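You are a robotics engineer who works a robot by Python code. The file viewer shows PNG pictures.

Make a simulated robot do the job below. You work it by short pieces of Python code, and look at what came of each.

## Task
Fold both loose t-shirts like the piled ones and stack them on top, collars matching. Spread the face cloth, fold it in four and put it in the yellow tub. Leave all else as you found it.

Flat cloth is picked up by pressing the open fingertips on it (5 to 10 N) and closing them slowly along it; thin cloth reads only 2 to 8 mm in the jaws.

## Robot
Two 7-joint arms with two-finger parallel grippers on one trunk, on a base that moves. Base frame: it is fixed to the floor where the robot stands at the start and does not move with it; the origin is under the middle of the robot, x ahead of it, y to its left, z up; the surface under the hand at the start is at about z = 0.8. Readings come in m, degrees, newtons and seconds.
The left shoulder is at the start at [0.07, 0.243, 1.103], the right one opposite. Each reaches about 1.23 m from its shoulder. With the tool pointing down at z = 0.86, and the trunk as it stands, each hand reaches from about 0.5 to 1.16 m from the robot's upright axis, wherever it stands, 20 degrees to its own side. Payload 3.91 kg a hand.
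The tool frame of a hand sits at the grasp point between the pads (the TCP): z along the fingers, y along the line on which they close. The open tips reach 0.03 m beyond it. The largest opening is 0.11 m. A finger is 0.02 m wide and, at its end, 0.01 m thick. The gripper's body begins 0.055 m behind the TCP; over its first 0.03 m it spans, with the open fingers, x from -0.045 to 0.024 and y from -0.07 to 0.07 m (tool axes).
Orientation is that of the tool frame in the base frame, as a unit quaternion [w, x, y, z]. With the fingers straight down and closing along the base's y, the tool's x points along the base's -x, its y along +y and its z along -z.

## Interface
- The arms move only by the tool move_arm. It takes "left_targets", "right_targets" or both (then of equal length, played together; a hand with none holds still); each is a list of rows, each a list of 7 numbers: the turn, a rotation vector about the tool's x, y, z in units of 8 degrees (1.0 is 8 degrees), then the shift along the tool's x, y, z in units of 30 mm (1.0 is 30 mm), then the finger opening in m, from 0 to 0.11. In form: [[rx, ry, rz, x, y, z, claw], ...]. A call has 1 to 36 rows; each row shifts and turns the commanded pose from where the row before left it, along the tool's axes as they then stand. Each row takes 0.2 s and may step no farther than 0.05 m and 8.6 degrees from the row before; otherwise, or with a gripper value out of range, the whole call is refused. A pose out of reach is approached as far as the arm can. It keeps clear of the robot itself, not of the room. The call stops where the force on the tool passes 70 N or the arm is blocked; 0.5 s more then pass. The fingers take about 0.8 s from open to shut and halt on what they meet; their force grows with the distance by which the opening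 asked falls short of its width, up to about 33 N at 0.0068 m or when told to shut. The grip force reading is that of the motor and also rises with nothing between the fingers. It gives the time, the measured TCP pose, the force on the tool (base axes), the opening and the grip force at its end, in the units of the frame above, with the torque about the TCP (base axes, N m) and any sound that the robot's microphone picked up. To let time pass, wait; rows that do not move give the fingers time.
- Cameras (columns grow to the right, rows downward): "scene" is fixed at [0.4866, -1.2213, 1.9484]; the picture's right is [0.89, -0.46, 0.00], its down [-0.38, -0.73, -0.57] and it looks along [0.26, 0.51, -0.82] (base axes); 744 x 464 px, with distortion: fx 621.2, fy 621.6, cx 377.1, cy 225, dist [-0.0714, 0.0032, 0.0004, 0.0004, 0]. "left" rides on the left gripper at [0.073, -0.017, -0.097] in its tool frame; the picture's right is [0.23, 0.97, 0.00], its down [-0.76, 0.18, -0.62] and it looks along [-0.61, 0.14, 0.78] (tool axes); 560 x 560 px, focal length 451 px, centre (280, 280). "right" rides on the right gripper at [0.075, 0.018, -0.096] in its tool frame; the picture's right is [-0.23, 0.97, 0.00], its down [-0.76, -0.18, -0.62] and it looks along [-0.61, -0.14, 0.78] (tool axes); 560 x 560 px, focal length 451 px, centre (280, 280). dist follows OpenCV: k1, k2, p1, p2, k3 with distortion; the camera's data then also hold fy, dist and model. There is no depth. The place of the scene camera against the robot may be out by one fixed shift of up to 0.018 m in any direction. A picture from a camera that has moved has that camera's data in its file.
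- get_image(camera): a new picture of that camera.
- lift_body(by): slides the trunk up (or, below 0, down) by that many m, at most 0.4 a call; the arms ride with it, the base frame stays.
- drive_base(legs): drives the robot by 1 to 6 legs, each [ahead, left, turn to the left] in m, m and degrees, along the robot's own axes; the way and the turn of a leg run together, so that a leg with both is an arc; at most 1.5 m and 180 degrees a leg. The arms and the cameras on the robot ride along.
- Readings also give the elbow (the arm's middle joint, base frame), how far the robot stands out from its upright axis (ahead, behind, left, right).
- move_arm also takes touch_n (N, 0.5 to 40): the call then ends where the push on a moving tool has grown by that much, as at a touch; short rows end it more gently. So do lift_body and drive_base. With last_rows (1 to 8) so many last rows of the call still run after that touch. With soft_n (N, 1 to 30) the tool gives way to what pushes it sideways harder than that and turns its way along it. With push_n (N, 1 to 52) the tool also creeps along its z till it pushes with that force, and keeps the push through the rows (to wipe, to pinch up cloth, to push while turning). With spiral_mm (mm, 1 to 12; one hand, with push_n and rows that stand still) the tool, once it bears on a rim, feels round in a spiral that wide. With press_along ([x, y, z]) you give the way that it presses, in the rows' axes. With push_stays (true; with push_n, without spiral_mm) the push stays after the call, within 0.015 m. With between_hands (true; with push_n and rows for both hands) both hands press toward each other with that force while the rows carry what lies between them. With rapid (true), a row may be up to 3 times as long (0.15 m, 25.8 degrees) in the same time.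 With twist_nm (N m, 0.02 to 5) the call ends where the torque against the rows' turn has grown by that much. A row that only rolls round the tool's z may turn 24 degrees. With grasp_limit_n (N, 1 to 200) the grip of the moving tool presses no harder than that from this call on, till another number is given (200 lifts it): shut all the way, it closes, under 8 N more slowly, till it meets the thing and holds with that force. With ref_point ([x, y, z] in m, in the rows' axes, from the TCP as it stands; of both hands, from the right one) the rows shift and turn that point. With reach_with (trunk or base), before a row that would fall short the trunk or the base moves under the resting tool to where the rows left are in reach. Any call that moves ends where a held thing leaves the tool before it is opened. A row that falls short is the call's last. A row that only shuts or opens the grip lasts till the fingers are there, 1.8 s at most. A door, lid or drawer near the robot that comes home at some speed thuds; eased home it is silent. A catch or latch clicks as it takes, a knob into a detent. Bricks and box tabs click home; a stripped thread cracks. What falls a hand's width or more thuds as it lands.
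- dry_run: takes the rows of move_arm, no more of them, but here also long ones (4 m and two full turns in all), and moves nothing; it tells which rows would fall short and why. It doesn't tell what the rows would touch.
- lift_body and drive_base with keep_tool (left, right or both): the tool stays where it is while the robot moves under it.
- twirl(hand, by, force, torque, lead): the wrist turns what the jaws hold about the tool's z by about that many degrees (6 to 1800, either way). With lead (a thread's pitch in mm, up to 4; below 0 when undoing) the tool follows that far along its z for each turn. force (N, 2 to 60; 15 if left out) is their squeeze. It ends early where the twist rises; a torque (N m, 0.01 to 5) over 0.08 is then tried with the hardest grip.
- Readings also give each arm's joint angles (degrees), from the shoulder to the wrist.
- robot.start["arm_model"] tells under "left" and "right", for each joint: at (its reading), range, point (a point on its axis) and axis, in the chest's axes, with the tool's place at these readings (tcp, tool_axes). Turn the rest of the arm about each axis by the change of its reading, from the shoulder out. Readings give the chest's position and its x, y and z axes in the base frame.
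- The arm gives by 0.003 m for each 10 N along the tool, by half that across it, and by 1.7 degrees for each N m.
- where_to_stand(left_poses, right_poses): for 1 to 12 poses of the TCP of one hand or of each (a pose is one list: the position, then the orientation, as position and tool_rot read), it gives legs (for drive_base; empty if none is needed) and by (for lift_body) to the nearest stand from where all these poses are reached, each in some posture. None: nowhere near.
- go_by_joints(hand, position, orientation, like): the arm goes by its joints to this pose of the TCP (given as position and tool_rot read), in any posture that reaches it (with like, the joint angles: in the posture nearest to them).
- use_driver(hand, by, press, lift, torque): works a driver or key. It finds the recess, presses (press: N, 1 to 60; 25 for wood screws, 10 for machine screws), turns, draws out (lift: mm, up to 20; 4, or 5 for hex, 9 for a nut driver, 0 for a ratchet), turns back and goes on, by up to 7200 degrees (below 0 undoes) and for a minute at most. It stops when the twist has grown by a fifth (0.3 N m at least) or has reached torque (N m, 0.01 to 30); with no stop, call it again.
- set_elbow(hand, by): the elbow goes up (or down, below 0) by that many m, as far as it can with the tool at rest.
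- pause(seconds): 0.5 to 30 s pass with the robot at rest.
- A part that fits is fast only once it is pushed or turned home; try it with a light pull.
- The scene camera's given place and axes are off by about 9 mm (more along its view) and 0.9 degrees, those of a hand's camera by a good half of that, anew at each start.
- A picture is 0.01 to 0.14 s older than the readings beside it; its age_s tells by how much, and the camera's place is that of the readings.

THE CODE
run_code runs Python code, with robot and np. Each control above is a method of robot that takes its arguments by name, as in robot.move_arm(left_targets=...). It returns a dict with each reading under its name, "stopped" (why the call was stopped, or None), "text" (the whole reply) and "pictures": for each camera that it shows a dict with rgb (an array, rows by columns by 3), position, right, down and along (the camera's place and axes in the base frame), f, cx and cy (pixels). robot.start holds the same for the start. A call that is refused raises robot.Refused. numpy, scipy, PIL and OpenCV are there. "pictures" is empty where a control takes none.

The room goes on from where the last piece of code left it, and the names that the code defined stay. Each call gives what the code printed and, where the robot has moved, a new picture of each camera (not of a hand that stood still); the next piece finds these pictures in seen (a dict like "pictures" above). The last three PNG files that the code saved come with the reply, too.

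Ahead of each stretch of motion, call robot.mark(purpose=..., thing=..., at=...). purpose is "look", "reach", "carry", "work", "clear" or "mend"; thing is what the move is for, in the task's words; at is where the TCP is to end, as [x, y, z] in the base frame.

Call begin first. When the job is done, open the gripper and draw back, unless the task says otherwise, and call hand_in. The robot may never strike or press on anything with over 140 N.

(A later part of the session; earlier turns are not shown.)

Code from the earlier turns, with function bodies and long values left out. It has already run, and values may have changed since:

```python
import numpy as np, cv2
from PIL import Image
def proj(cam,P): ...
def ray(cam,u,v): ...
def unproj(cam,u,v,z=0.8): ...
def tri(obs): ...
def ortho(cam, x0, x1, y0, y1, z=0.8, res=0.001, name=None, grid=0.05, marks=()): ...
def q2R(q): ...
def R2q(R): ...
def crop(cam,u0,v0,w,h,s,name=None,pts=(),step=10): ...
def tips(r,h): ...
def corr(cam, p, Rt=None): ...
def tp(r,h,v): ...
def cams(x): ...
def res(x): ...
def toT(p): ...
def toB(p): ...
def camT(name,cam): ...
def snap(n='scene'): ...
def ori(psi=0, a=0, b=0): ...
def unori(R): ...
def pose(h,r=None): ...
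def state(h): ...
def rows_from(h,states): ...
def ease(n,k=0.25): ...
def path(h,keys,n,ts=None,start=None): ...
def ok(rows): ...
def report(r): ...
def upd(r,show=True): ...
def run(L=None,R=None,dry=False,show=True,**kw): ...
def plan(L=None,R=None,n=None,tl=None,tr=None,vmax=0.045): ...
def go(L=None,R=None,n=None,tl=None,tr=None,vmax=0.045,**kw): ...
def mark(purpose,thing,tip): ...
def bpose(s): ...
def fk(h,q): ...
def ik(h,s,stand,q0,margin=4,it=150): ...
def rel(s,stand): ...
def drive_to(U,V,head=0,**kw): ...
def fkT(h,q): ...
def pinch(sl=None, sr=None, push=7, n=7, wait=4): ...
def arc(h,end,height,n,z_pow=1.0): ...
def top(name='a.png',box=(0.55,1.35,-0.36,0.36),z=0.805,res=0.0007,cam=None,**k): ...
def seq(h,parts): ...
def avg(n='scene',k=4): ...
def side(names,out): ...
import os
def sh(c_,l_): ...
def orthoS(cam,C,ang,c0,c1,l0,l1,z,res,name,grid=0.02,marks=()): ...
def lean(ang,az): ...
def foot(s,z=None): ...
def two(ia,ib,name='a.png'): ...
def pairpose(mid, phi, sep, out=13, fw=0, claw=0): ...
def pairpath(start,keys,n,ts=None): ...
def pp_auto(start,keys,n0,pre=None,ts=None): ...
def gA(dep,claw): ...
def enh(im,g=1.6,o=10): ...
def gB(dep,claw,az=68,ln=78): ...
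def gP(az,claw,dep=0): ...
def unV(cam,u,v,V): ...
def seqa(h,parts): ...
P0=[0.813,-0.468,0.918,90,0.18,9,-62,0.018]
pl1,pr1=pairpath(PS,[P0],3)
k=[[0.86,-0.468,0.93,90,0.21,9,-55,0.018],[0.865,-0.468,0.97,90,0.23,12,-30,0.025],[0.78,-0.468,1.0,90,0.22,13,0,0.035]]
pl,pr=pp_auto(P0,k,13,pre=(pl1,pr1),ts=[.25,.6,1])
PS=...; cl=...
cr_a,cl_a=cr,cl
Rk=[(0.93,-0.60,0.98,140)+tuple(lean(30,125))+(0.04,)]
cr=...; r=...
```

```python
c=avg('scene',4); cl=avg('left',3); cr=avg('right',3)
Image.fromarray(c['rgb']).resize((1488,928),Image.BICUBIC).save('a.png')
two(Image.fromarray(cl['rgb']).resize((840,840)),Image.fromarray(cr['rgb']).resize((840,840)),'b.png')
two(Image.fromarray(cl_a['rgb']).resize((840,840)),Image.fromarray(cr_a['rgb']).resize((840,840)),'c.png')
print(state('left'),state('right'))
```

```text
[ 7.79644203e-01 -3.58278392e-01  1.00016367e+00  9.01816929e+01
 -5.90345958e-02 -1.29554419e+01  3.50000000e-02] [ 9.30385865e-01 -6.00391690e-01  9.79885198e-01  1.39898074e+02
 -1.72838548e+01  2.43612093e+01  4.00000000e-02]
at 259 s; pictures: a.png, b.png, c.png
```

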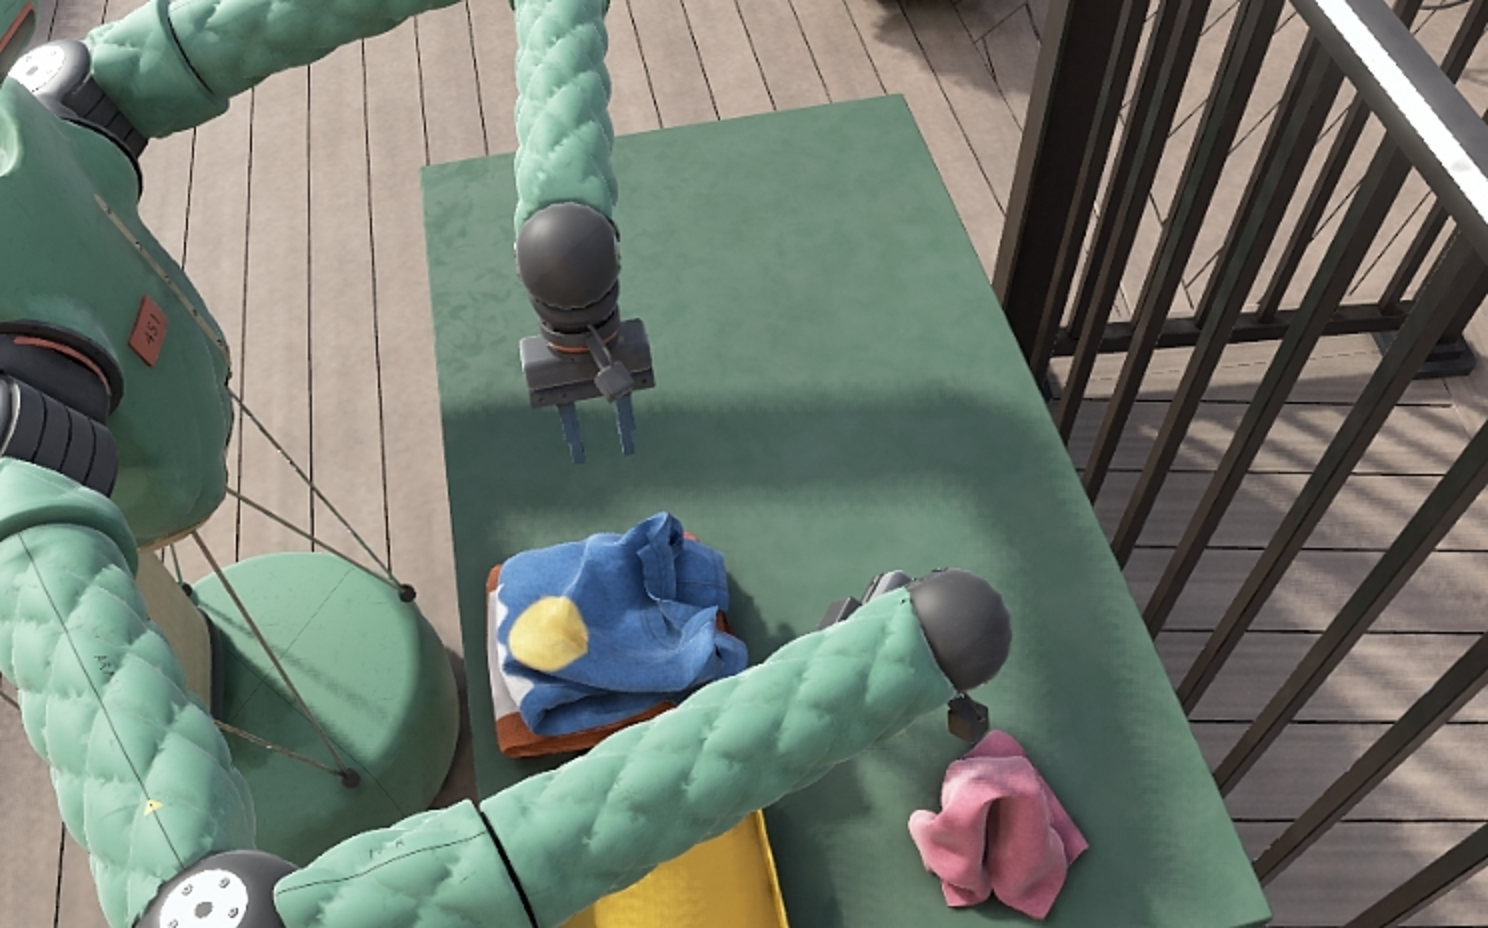

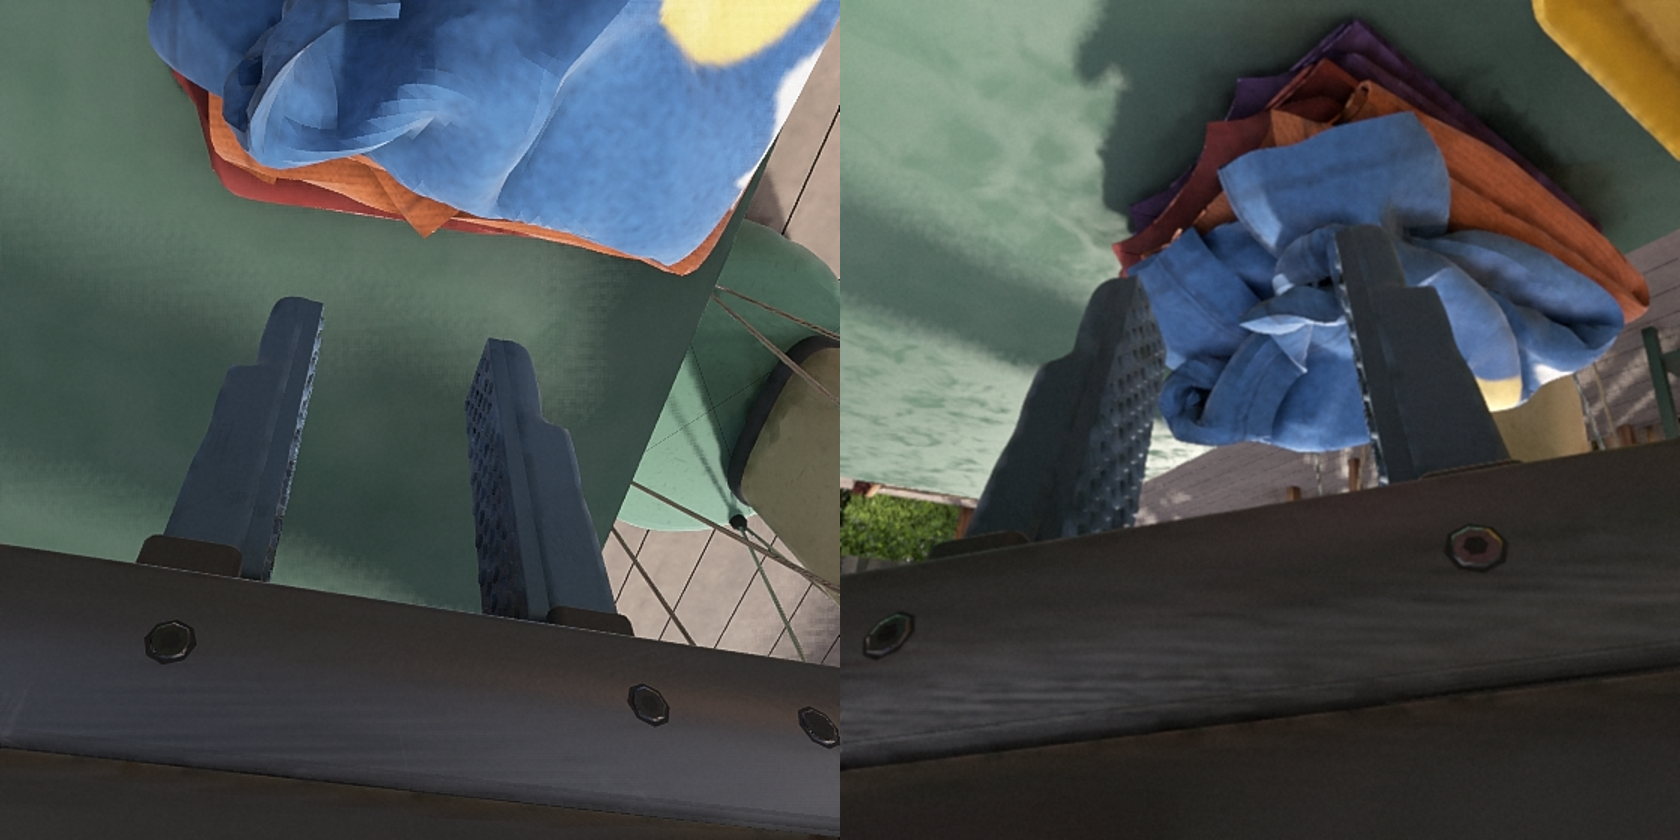

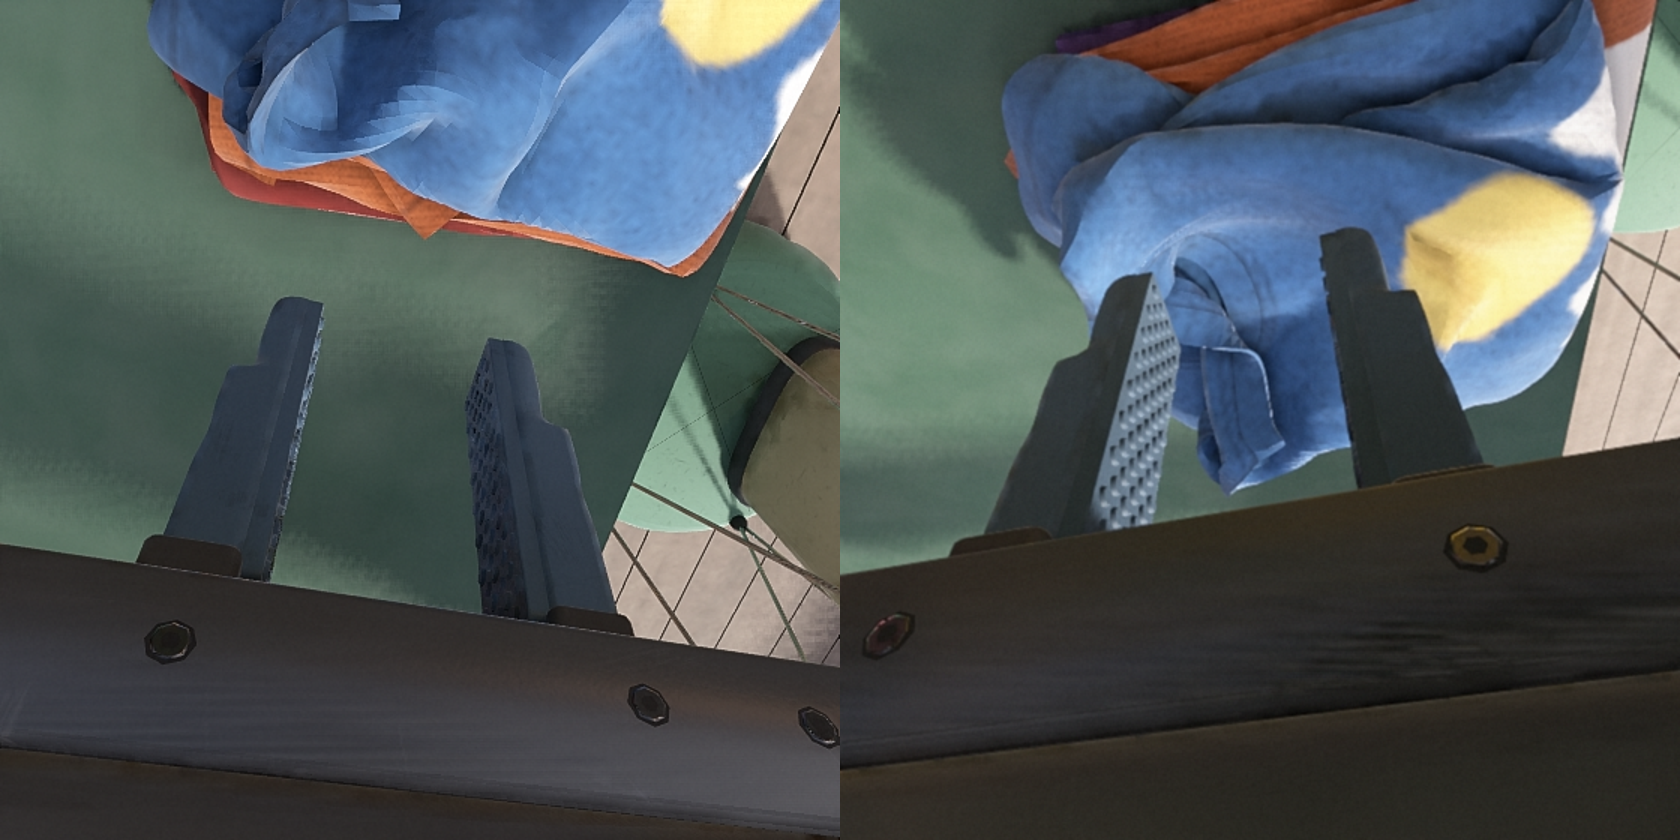

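```python
cr=avg('right',8); c=avg('scene',10); cl=avg('left',6)
enh(crop(cr,170,40,280,280,5,step=20),1.3,10).save('a.png')
enh(crop(c,295,245,100,110,12,step=10),1.3,10).save('b.png')
enh(crop(cl,80,0,260,180,5,step=20),1.2,10).save('c.png')
```

```text
at 259 s; pictures: a.png, b.png, c.png
```

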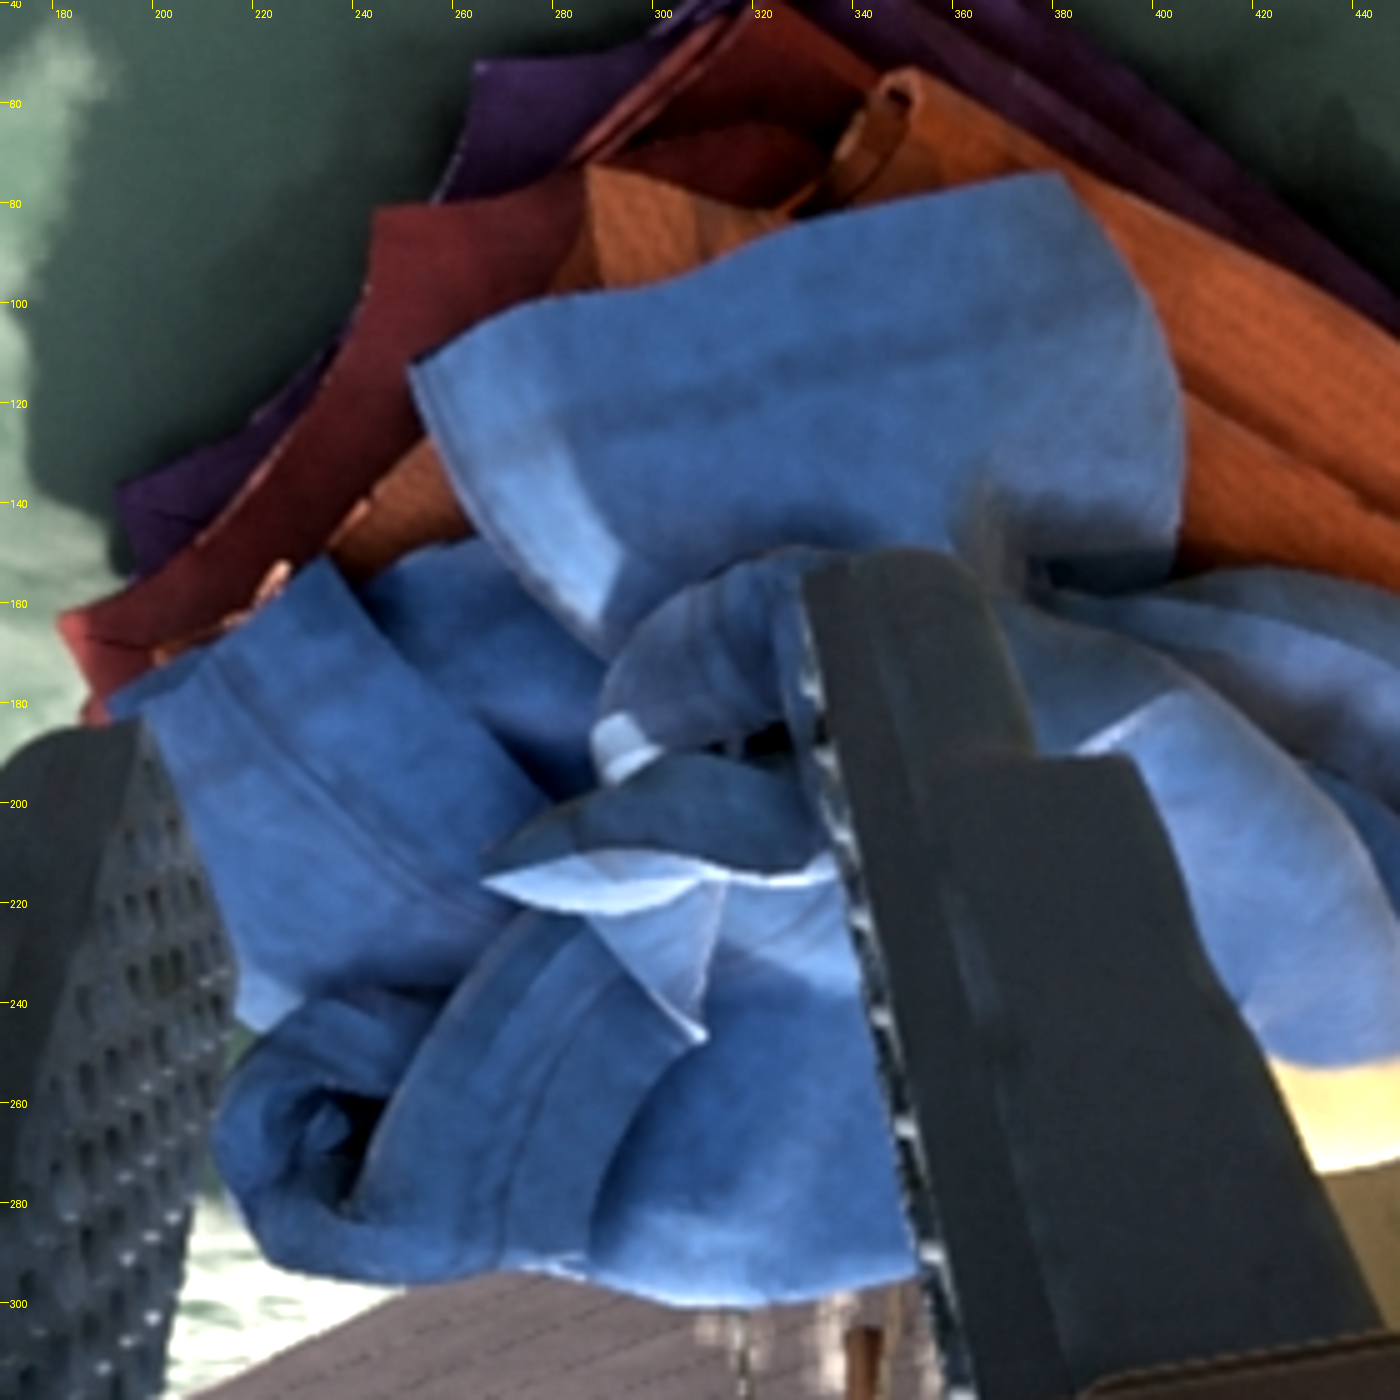

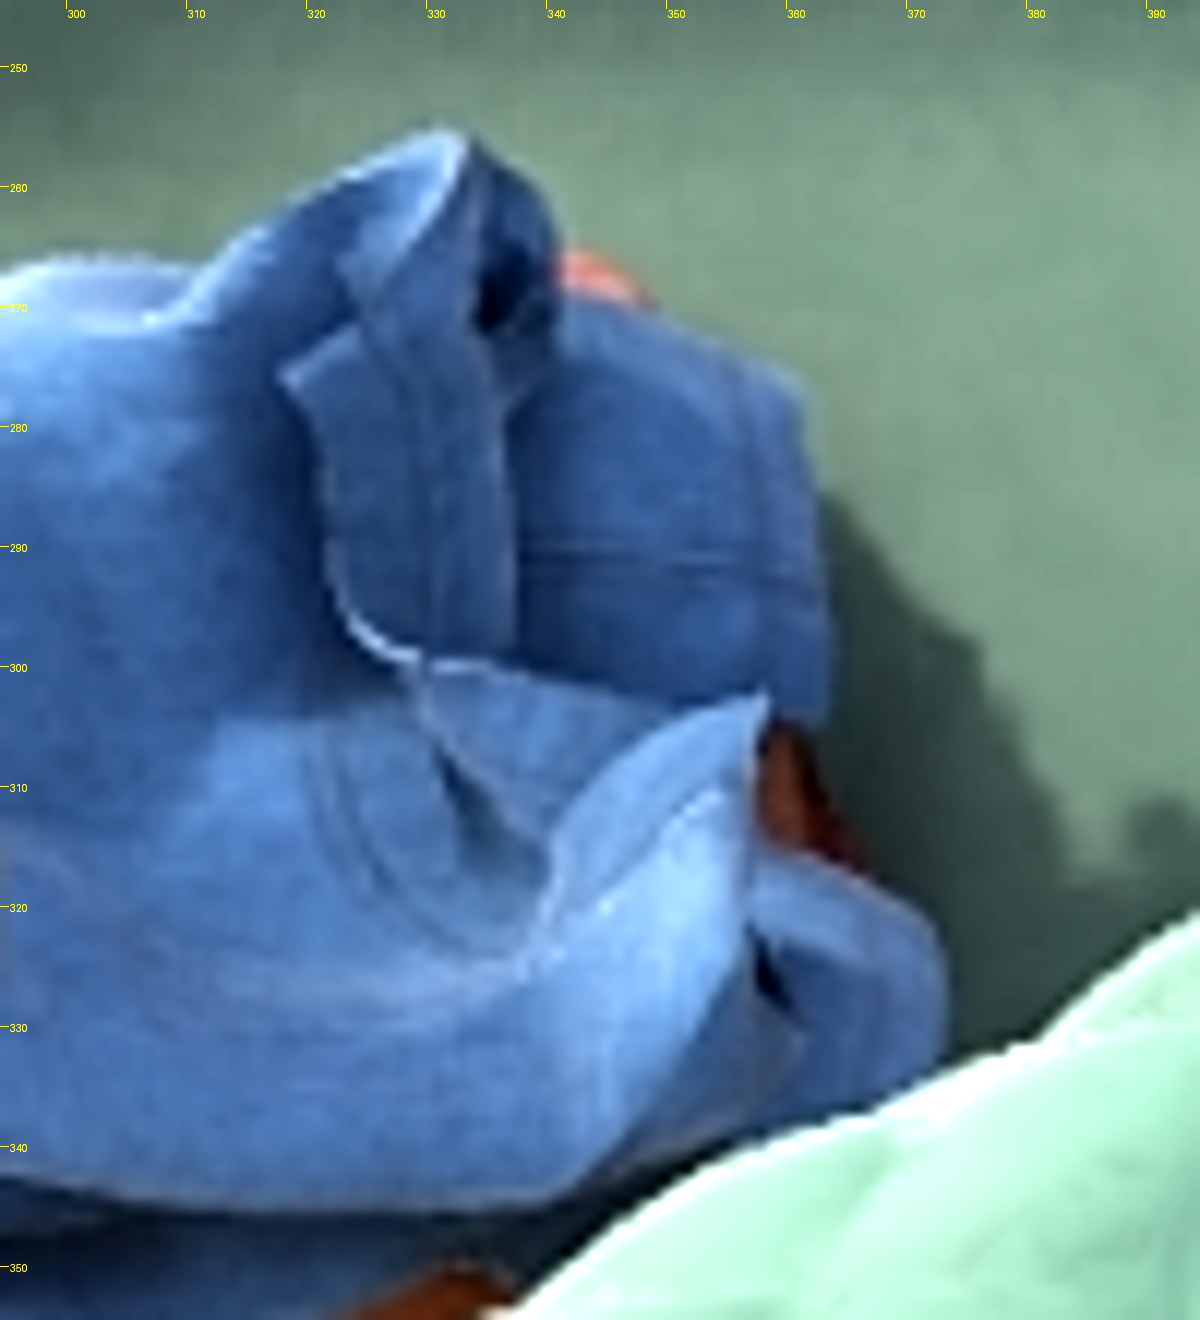

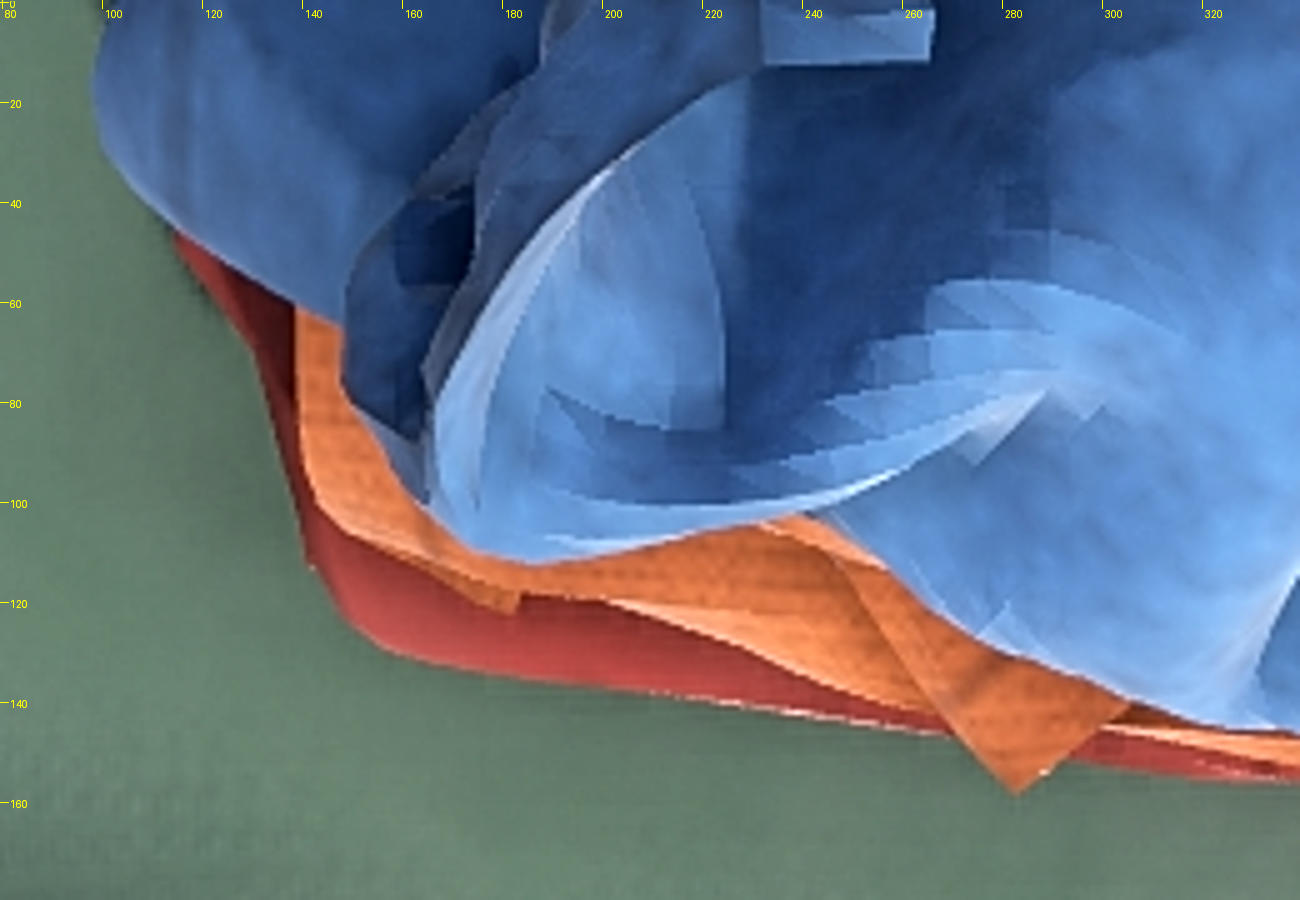

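```python
print('L corner',tri([(cr,235,151),(c,363.3,305)]))
print('L fold end',tri([(cr,190,181),(c,361.5,277)]),tri([(cl,98,22),(c,361.5,277)]))
print('R collar tip',tri([(cr,266,216),(c,358,302)]))
print('L collar tip',tri([(cr,311,247),(c,318,276)]))
def epi(cam,u,v,zs,cam2): return np.array([proj(cam2,unproj(cam,u,v,z)[None])[0] for z in zs])
zs=np.arange(0.83,0.911,0.01)
for uv in[(252,112),(275,100),(382,74),(292,150)]:
    print(uv,[np.round(unproj(cr,*uv,z),3) for z in(0.85,0.87,0.89)])
pts=np.vstack([epi(cr,252,112,zs,c),epi(cr,382,74,zs,c)]); pa=np.vstack([epi(cr,252,112,zs,cr_a),epi(cr,382,74,zs,cr_a)])
print(np.round(pts,1),np.round(pa,1))
two(enh(crop(c,330,290,70,80,10,step=10,pts=pts),1.3,10),enh(crop(cr_a,80,0,160,200,4,step=20,pts=pa),1.2,10),'a.png')
```

```text
L corner (array([ 0.87286291, -0.47464017,  0.86047269]), [0.0001301059290212567, 0.00013010592902115071])
L fold end (array([ 0.87996464, -0.41104945,  0.85575458]), [0.003810618518617797, 0.0038106185186180318]) (array([ 0.88260015, -0.40867191,  0.85704467]), [4.9363856971196386e-05, 4.936385697126578e-05])
R collar tip (array([ 0.85976038, -0.49547572,  0.91608486]), [0.00026610574818781665, 0.00026610574818789043])
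L collar tip (array([ 0.78623361, -0.43025098,  0.90099362]), [0.01681241127018663, 0.016812411270186626])
(252, 112) [array([ 0.878, -0.503,  0.85 ]), array([ 0.89 , -0.522,  0.87 ]), array([ 0.902, -0.541,  0.89 ])]
(275, 100) [array([ 0.873, -0.521,  0.85 ]), array([ 0.885, -0.538,  0.87 ]), array([ 0.897, -0.555,  0.89 ])]
(382, 74) [array([ 0.836, -0.575,  0.85 ]), array([ 0.852, -0.587,  0.87 ]), array([ 0.868, -0.599,  0.89 ])]
(292, 150) [array([ 0.834, -0.489,  0.85 ]), array([ 0.85 , -0.509,  0.87 ]), array([ 0.866, -0.53 ,  0.89 ])]
[[361.5 316.8]
 [365.3 318.1]
 [369.1 319.4]
 [372.9 320.8]
 [376.9 322.2]
 [380.9 323.6]
 [385.1 325. ]
 [389.3 326.5]
 [393.6 328. ]
 [346.2 356.8]
 [350.6 356.7]
 [355.1 356.7]
 [359.7 356.6]
 [364.3 356.5]
 [369.1 356.4]
 [373.9 356.4]
 [378.8 356.3]
 [383.8 356.2]] [[175.7 159.8]
 [161.2 159.5]
 [145.4 159.2]
 [128.3 158.8]
 [109.6 158.4]
 [ 89.1 157.9]
 [ 66.6 157.4]
 [ 41.7 156.9]
 [ 14.  156.3]
 [197.   34.8]
 [178.6  35.4]
 [158.8  35.9]
 [137.3  36.6]
 [113.9  37.2]
 [ 88.5  38. ]
 [ 60.6  38.8]
 [ 29.9  39.6]
 [ -4.1  40.6]]
at 259 s; pictures: a.png
```

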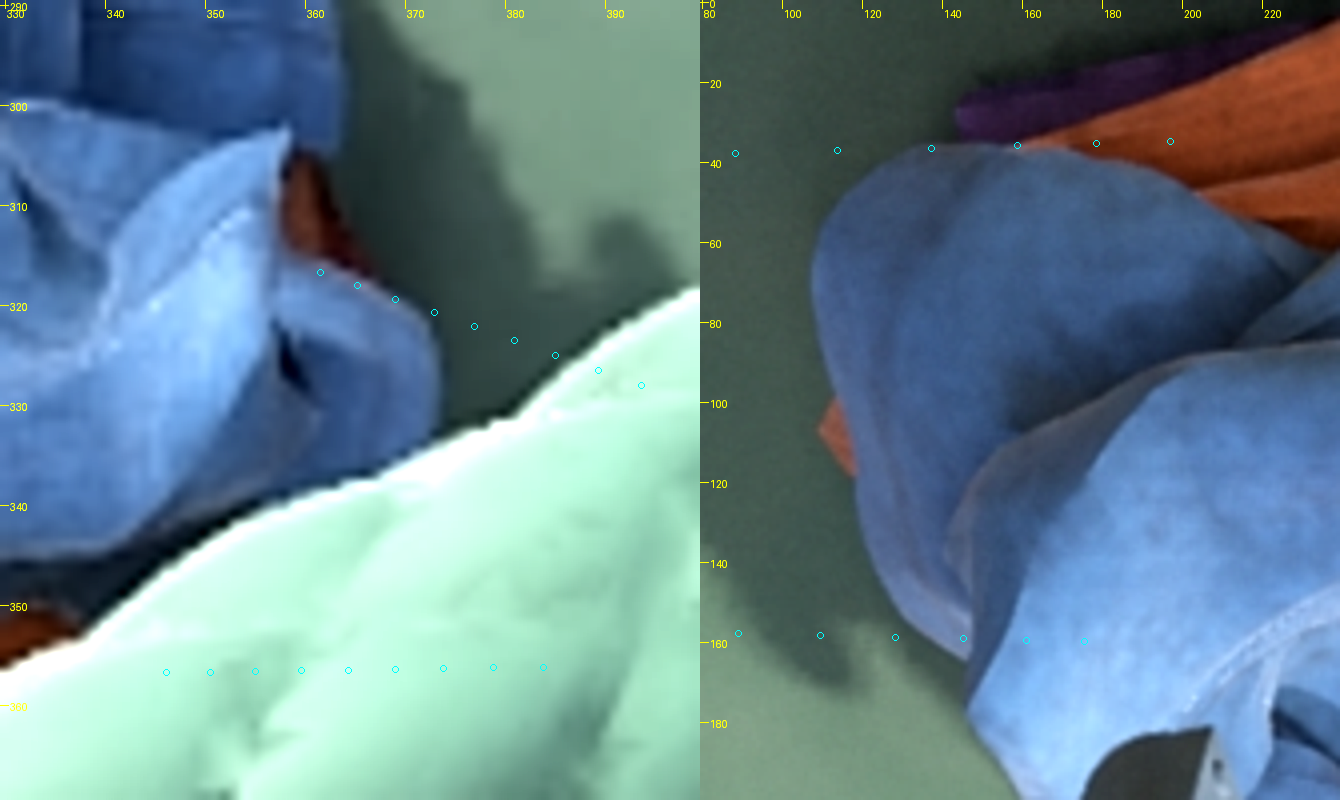

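```python
print('orange R tip',tri([(cr,287,73),(cr_a,109,107)]))
for nm,uv,zs in[('red R tip',(244,82),(0.82,0.83)),('red L tip',(182,165),(0.82,0.83)),('red neck',(232,125),(0.825,0.83)),('or neck',(245,140),(0.835,0.845)),('or L tip',(226,152),(0.835,0.845)),('body hem',(265,147),(0.85,0.86)),('purple R',(265,52),(0.81,))]:
    print(nm,[np.round(unproj(cr,*uv,z),3) for z in zs])
print('R corner',tri([(cr,252,112),(c,370.5,320.3)]))
for k in ('left','right'):
    print(k,[(j['range']) for j in robot.start['arm_model'][k]['joints']] if 'joints' in robot.start['arm_model'][k] else robot.start['arm_model'][k].keys())
def G(P,az,ln,sg,claw,dep=0,up=0):
    ps=az+90*sg; R_=ori(ps,*lean(ln,az)); y=R_[:,1]*np.sign(R_[2,1])
    return list(np.array(P)+dep*R_[:,2]+up*y)+[ps]+lean(ln,az)+[claw]
for az,ln in[(180,62),(165,65),(150,65)]:
    print(az,ln); r=go(R=[G((0.878,-0.514,0.854),az,ln,-1,0.03,-0.05,0.01),G((0.878,-0.514,0.854),az,ln,-1,0.03,0.018,0.01)],dry=True)
```

```text
orange R tip (array([ 0.88135088, -0.54462333,  0.85268449]), [0.00047811841515625955, 0.0004781184151561844])
red R tip [array([ 0.881, -0.495,  0.82 ]), array([ 0.886, -0.504,  0.83 ])]
red L tip [array([ 0.873, -0.383,  0.82 ]), array([ 0.879, -0.396,  0.83 ])]
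red neck [array([ 0.868, -0.459,  0.825]), array([ 0.871, -0.464,  0.83 ])]
or neck [array([ 0.857, -0.461,  0.835]), array([ 0.864, -0.472,  0.845])]
or L tip [array([ 0.861, -0.44 ,  0.835]), array([ 0.868, -0.452,  0.845])]
body hem [array([ 0.851, -0.479,  0.85 ]), array([ 0.859, -0.49 ,  0.86 ])]
purple R [array([ 0.878, -0.516,  0.81 ])]
R corner (array([ 0.88047485, -0.50729182,  0.85384078]), [0.00036060975458778545, 0.0003606097545878962])
left dict_keys(['at', 'range', 'point', 'axis', 'slides', 'tcp', 'tool_axes'])
right dict_keys(['at', 'range', 'point', 'axis', 'slides', 'tcp', 'tool_axes'])
180 62
every row is in reach
165 65
right hand would fall short: row 15 (row 15: joint 3, 6 at its end (1 is at the shoulder); short by 0.009 m and 3.0 degrees; another posture of the arm reaches the last pose; with reach_with the robot looks for a place from which the rows are in reach)
150 65
every row is in reach
at 259 s; pictures: scene
```

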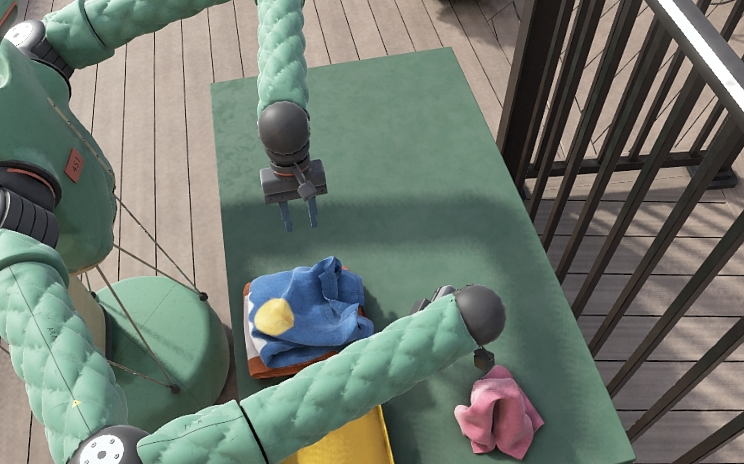

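```python
PR_=np.array([0.880,-0.513,0.856]); PL_=np.array([0.874,-0.467,0.860])
gR=lambda claw,dep,up=0.011: G(PR_,172,62,-1,claw,dep,up)
gL=lambda claw,dep,up=0.011: G(PL_,205,60,+1,claw,dep,up)
Lk=[(0.88,-0.36,1.0,180,-12,-16,0.032),(0.95,-0.40,0.96,255)+tuple(lean(42,212))+(0.03,),gL(0.03,-0.075)]
Rk=[(0.955,-0.56,0.95,110)+tuple(lean(48,155))+(0.032,),gR(0.03,-0.075),gR(0.03,-0.03)]
pl,pr=plan(Lk,Rk,tl=[.42,.78,1],tr=[.4,.8,1]); print(len(pl),np.round(pl[-1],3),np.round(pr[-1],3))
r=run(pl,pr,dry=True)
if 'every row' in r['text']:
    mark('mend','blue t-shirt',gR(0,0.015)); r=run(pl,pr)
    cr=avg('right',5);cl=avg('left',5)
    two(enh(crop(cr,150,20,260,260,3.2,step=20,pts=proj(cr,foot(gR(0.03,0.015)))),1.3,8),enh(crop(cl,150,0,260,260,3.2,step=20,pts=proj(cl,foot(gL(0.03,0.015)))),1.3,8),'a.png')
```

```text
34 [ 9.2800e-01 -4.4200e-01  9.0700e-01  2.9500e+02 -5.4378e+01 -2.5357e+01
  3.0000e-02] [ 9.0100e-01 -5.1600e-01  8.8000e-01  8.2000e+01 -6.1397e+01  8.6290e+00
  3.0000e-02]
right hand would fall short: row 23 (row 23: joint 3, 6 at its end (1 is at the shoulder); short by 0.004 m and 3.0 degrees; another posture of the arm reaches the last pose; with reach_with the robot looks for a place from which the rows are in reach)
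at 259 s; pictures: scene
```

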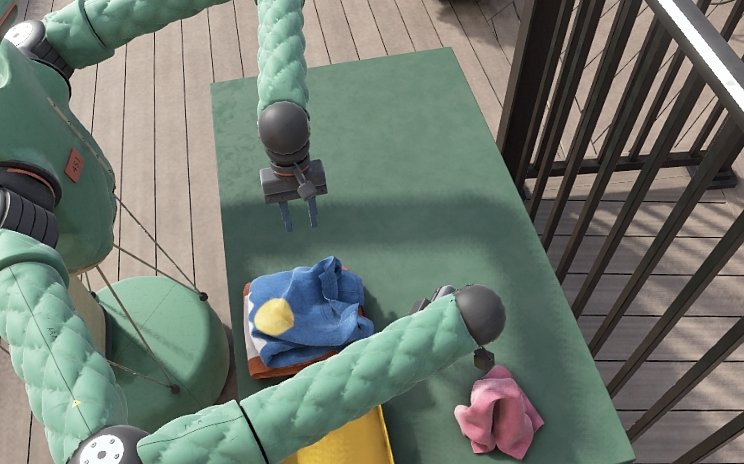

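```python
print(robot.start['arm_model']['right']['range'])
for az,ln in[(160,60),(165,57),(155,62),(170,55)]:
    gR=lambda claw,dep,up=0.011: G(PR_,az,ln,-1,claw,dep,up)
    Rk=[(0.945,-0.57,0.95,105)+tuple(lean(45,145))+(0.032,),gR(0.03,-0.06),gR(0.03,-0.03)]
    pl,pr=plan(Lk,Rk,tl=[.42,.78,1],tr=[.45,.85,1]); print(az,ln); r=run(pl,pr,dry=True)
```

```text
[[-66.0, 170.0], [-23.0, 147.0], [-147.0, 147.0], [2.0, 144.0], [-164.0, 164.0], [-115.0, 115.0], [-172.0, 172.0]]
160 60
every row is in reach
165 57
every row is in reach
155 62
every row is in reach
170 55
every row is in reach
at 259 s; pictures: scene
```

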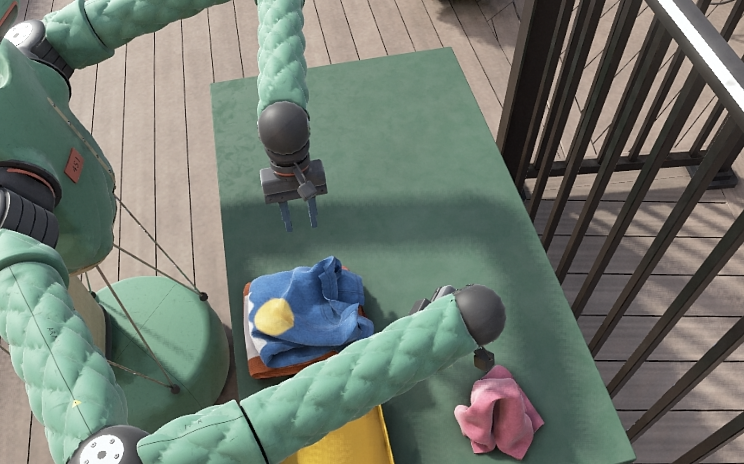

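```python
PR_=np.array([0.880,-0.515,0.856])
gR=lambda claw,dep,up=0.011: G(PR_,161,60,-1,claw,dep,up)
Rk=[(0.945,-0.57,0.95,105)+tuple(lean(45,145))+(0.032,),gR(0.03,-0.06),gR(0.03,-0.025)]
pl,pr=plan(Lk,Rk,tl=[.42,.78,1],tr=[.45,.85,1])
mark('mend','blue t-shirt',gR(0,0.015)); r=run(pl,pr)
cr=avg('right',5);cl=avg('left',5)
two(enh(crop(cr,150,20,260,260,3.2,step=20,pts=proj(cr,foot(gR(0.03,0.015)))),1.3,8),enh(crop(cl,150,0,260,260,3.2,step=20,pts=proj(cl,foot(gL(0.03,0.015)))),1.3,8),'a.png')
```

```text
t 266.2 stopped: None
  left tip [ 0.9292 -0.4425  0.9076] ori [-65.2 -54.3 -25.2] open 0.0303 grip 0.1 F [0.4, -0.3, 0.6] q [92.7, -9.7, -107.2, 49.6, -17.8, 91.0, 165.6] elb [0.8  0.03 1.12]
  right tip [ 0.8952 -0.5204  0.8784] ori [ 71.  -56.6  19.6] open 0.0303 grip 0.1 F [-0.1, -0.4, -0.2] q [106.7, 51.2, -129.2, 81.1, 144.9, -112.2, -47.9] elb [ 0.63 -0.74  1.18]
at 266 s; pictures: scene, right, left, a.png
```

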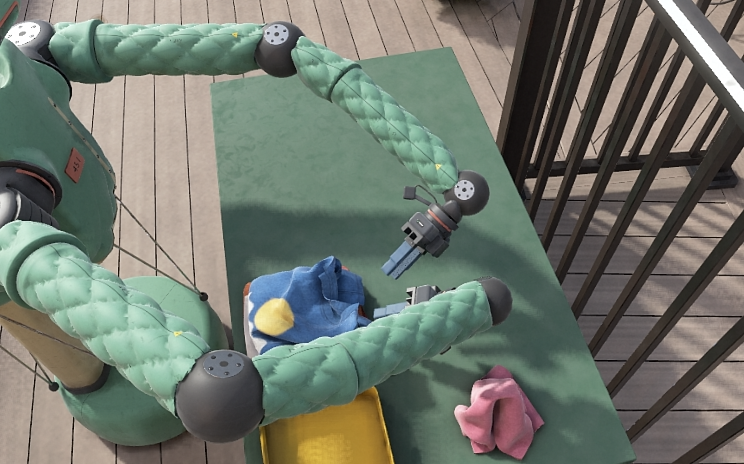

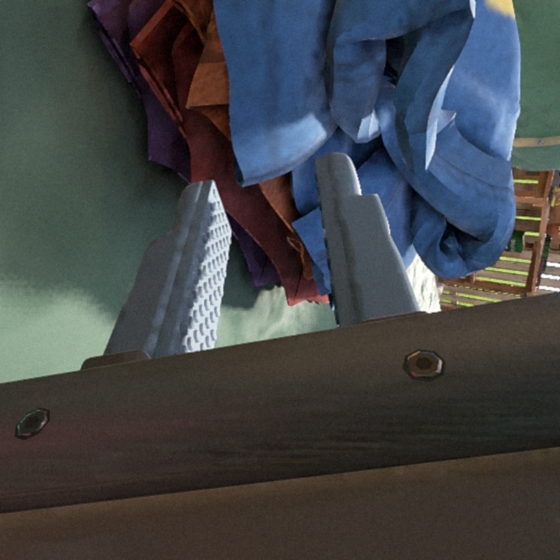

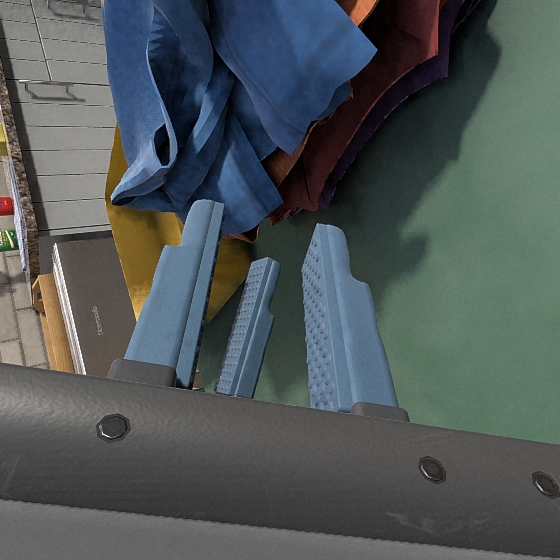

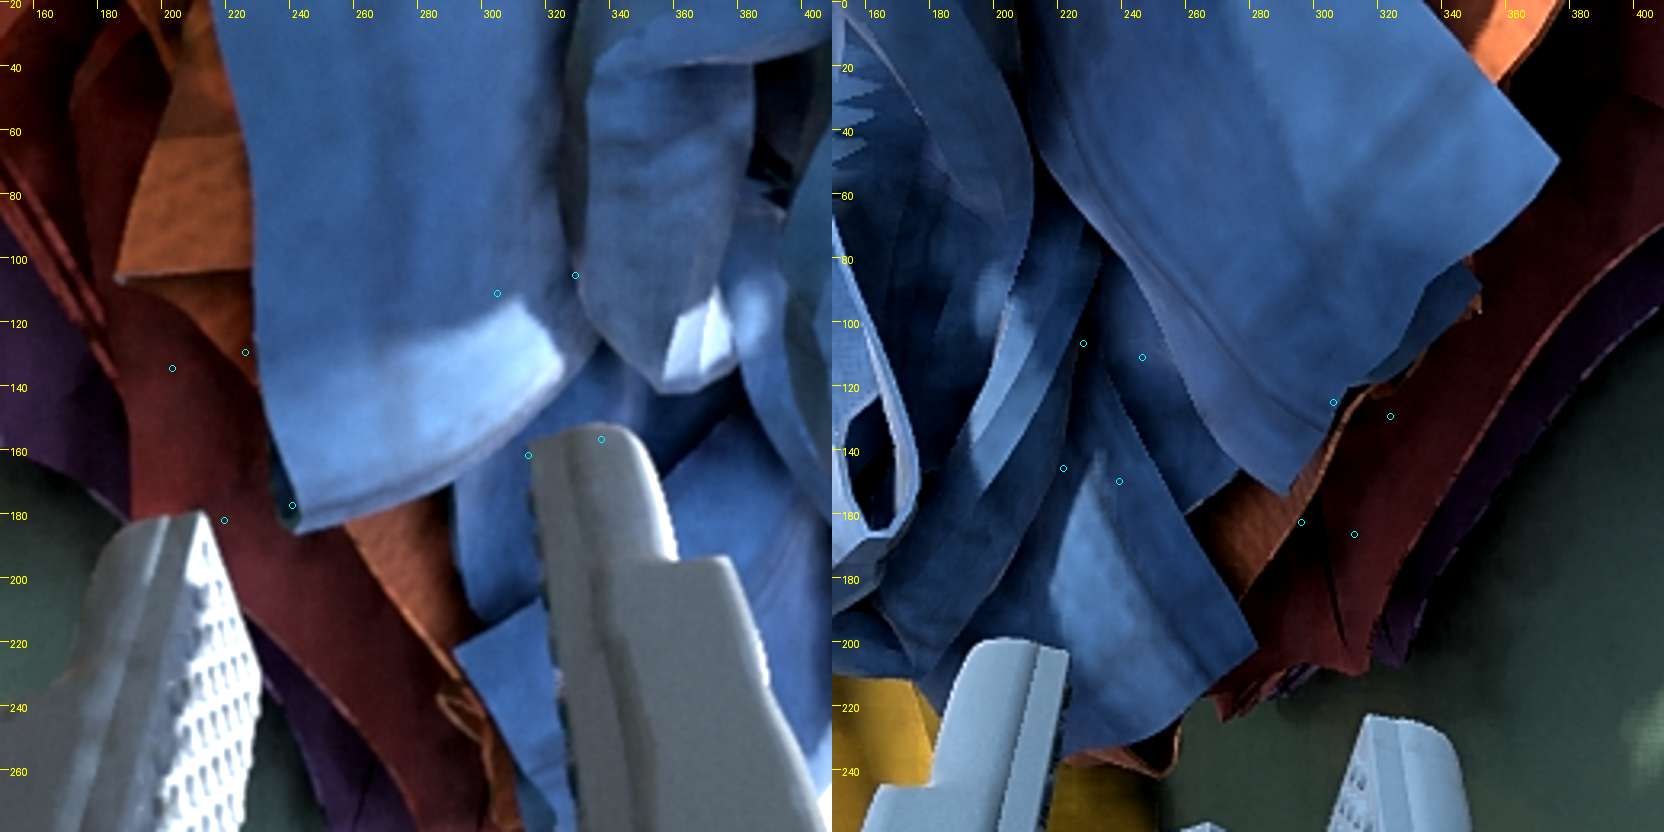

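```python
Rc=tri([(cr,242.5,186),(cl,282,201.5)]); Lc=tri([(cr,292,222),(cl,291,154.5)]); print(Rc,Lc)
ot=tri([(cr,186,106),(cl,251,242)]); print('orange tip',ot)
ol=tri([(cr,286,236),(cl,318,122)]); print('orange l',ol)
bh=tri([(cr,291,171),(cl,260,160)]); print('body hem',bh)
for h,P in(('right',Rc[0]),('right',ot[0]),('left',Lc[0]),('left',ol[0])):
    s=state(h); print(h,np.round(ori(*s[3:6]).T@(P-s[:3]),4),np.round(ori(*s[3:6])[:,1],2),np.round(ori(*s[3:6])[:,0],2))
# hem edge of right flap by epipolar matching
for uv in[(235,150),(229,110)]:
    print(uv,[ (np.round(unproj(cr,*uv,z),3),np.round(proj(cl,unproj(cr,*uv,z)[None])[0])) for z in(0.855,0.86,0.865,0.87)])
```

```text
(array([ 0.87758978, -0.50326388,  0.84976204]), [0.0007578474209875997, 0.0007578474209876688]) (array([ 0.87038717, -0.4722025 ,  0.85667489]), [0.0009354953156776375, 0.0009354953156775853])
orange tip (array([ 0.88028102, -0.54456705,  0.85240645]), [0.0017563309873343852, 0.001756330987334254])
orange l (array([ 0.86609855, -0.45543223,  0.8463429 ]), [0.0026854767206784644, 0.002685476720678369])
body hem (array([ 0.85842214, -0.4922916 ,  0.86009253]), [0.0018801920135476957, 0.0018801920135475033])
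right [-0.0104 -0.0136  0.0336] [-0.47  0.16  0.87] [-0.33 -0.95 -0.  ]
right [ 0.0277 -0.0193  0.0183] [-0.47  0.16  0.87] [-0.33 -0.95 -0.  ]
left [-0.0022  0.011   0.0825] [ 0.46  0.21 -0.86] [-0.42  0.91 -0.  ]
left [0.0149 0.0215 0.085 ] [ 0.46  0.21 -0.86] [-0.42  0.91 -0.  ]
(235, 150) [(array([ 0.877, -0.521,  0.855]), array([262., 219.])), (array([ 0.881, -0.526,  0.86 ]), array([254., 231.])), (array([ 0.886, -0.53 ,  0.865]), array([246., 243.])), (array([ 0.89 , -0.535,  0.87 ]), array([238., 254.]))]
(229, 110) [(array([ 0.87 , -0.533,  0.855]), array([251., 219.])), (array([ 0.875, -0.537,  0.86 ]), array([244., 231.])), (array([ 0.88 , -0.541,  0.865]), array([237., 242.])), (array([ 0.884, -0.545,  0.87 ]), array([230., 253.]))]
at 266 s; pictures: none, as the robot has not moved
```

```python
def sh(s,x=0,y=0,z=0,claw=None,w=(0,0,0)):
    s=np.array(s,float).copy(); s[:3]+=ori(*s[3:6])@[x,y,z]+np.array(w); 
    if claw is not None: s[6]=claw
    return s
r0=state('right'); l0=state('left'); l0[3]%=360
a1=sh(r0,-0.003,-0.003,0.022); a2=sh(r0,-0.003,-0.003,0.046); a3=sh(a2,claw=0)
pr=seq('right',[([a1,a2],5),([a3],4)]); pr[-2:,6]=0
mark('mend','blue t-shirt',a3); r=run(R=pr)
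cr=avg('right',3); enh(crop(cr,150,40,240,240,3.5,step=20),1.3,8).save('a.png')
```

```text
t 268.8 stopped: None
  left tip [ 0.9291 -0.4424  0.9077] ori [-65.2 -54.3 -25.2] open 0.0303 grip 0.0 F [0.1, -0.2, 0.5] q [92.7, -9.7, -107.2, 49.6, -17.8, 91.1, 165.6] elb [0.8  0.03 1.12]
  right tip [ 0.8596 -0.5057  0.8524] ori [ 71.  -56.6  19.6] open 0.0017 grip 33.2 F [0.0, 0.0, 0.1] q [103.6, 54.8, -125.2, 87.1, 142.4, -109.2, -44.2] elb [ 0.61 -0.76  1.16]
at 269 s; pictures: scene, right, a.png
```

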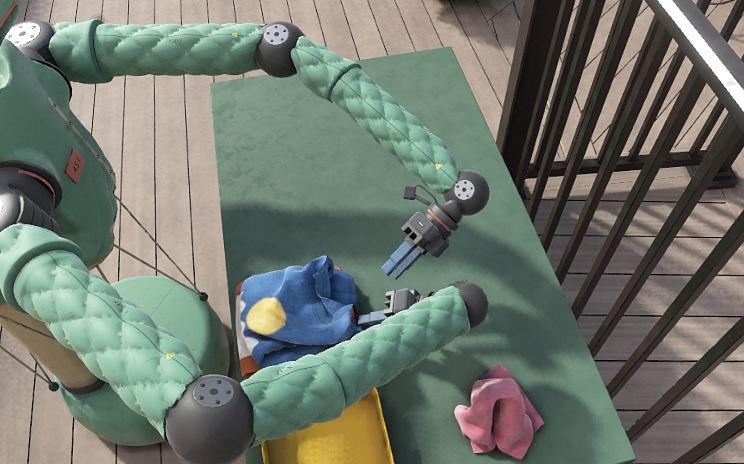

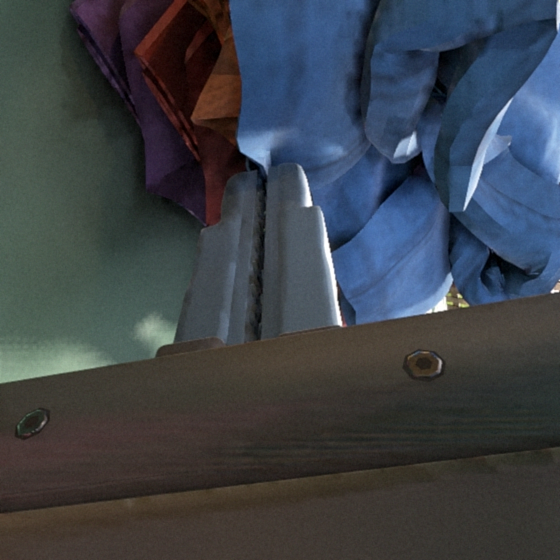

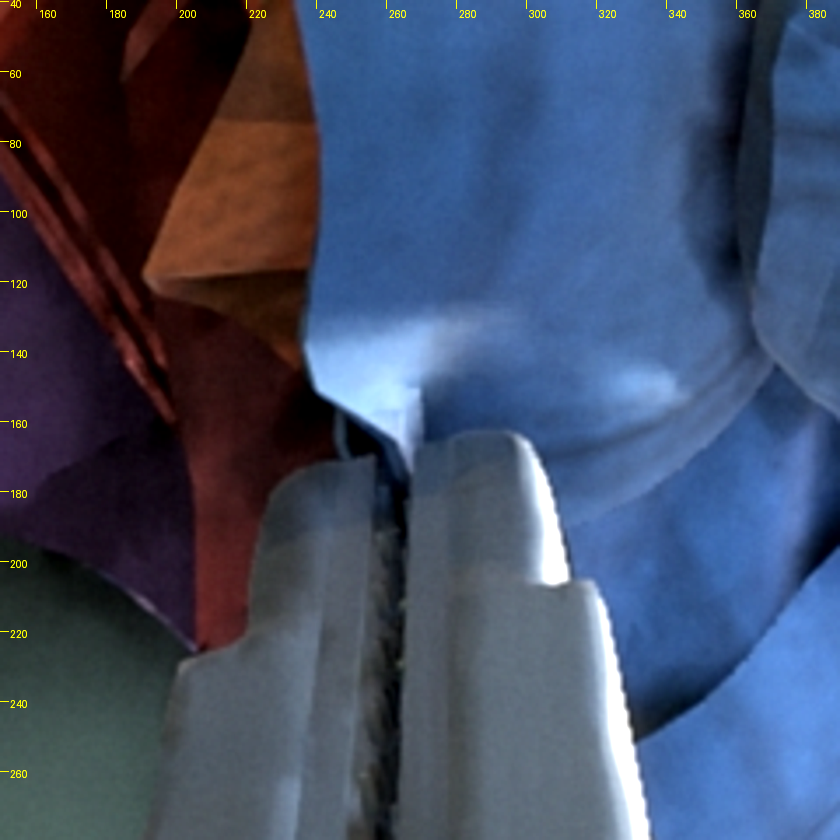

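```python
c0=c; c=avg(k=6); cl_b=cl; cl=avg('left',4)
two(enh(crop(c0,225,240,160,150,5,step=10),1.2,5),enh(crop(c,225,240,160,150,5,step=10),1.2,5),'a.png')
two(enh(crop(cl_b,150,0,320,280,2.6,step=20),1.6,5),enh(crop(cl,150,0,320,280,2.6,step=20),1.6,5),'b.png')
```

```text
at 269 s; pictures: a.png, b.png
```

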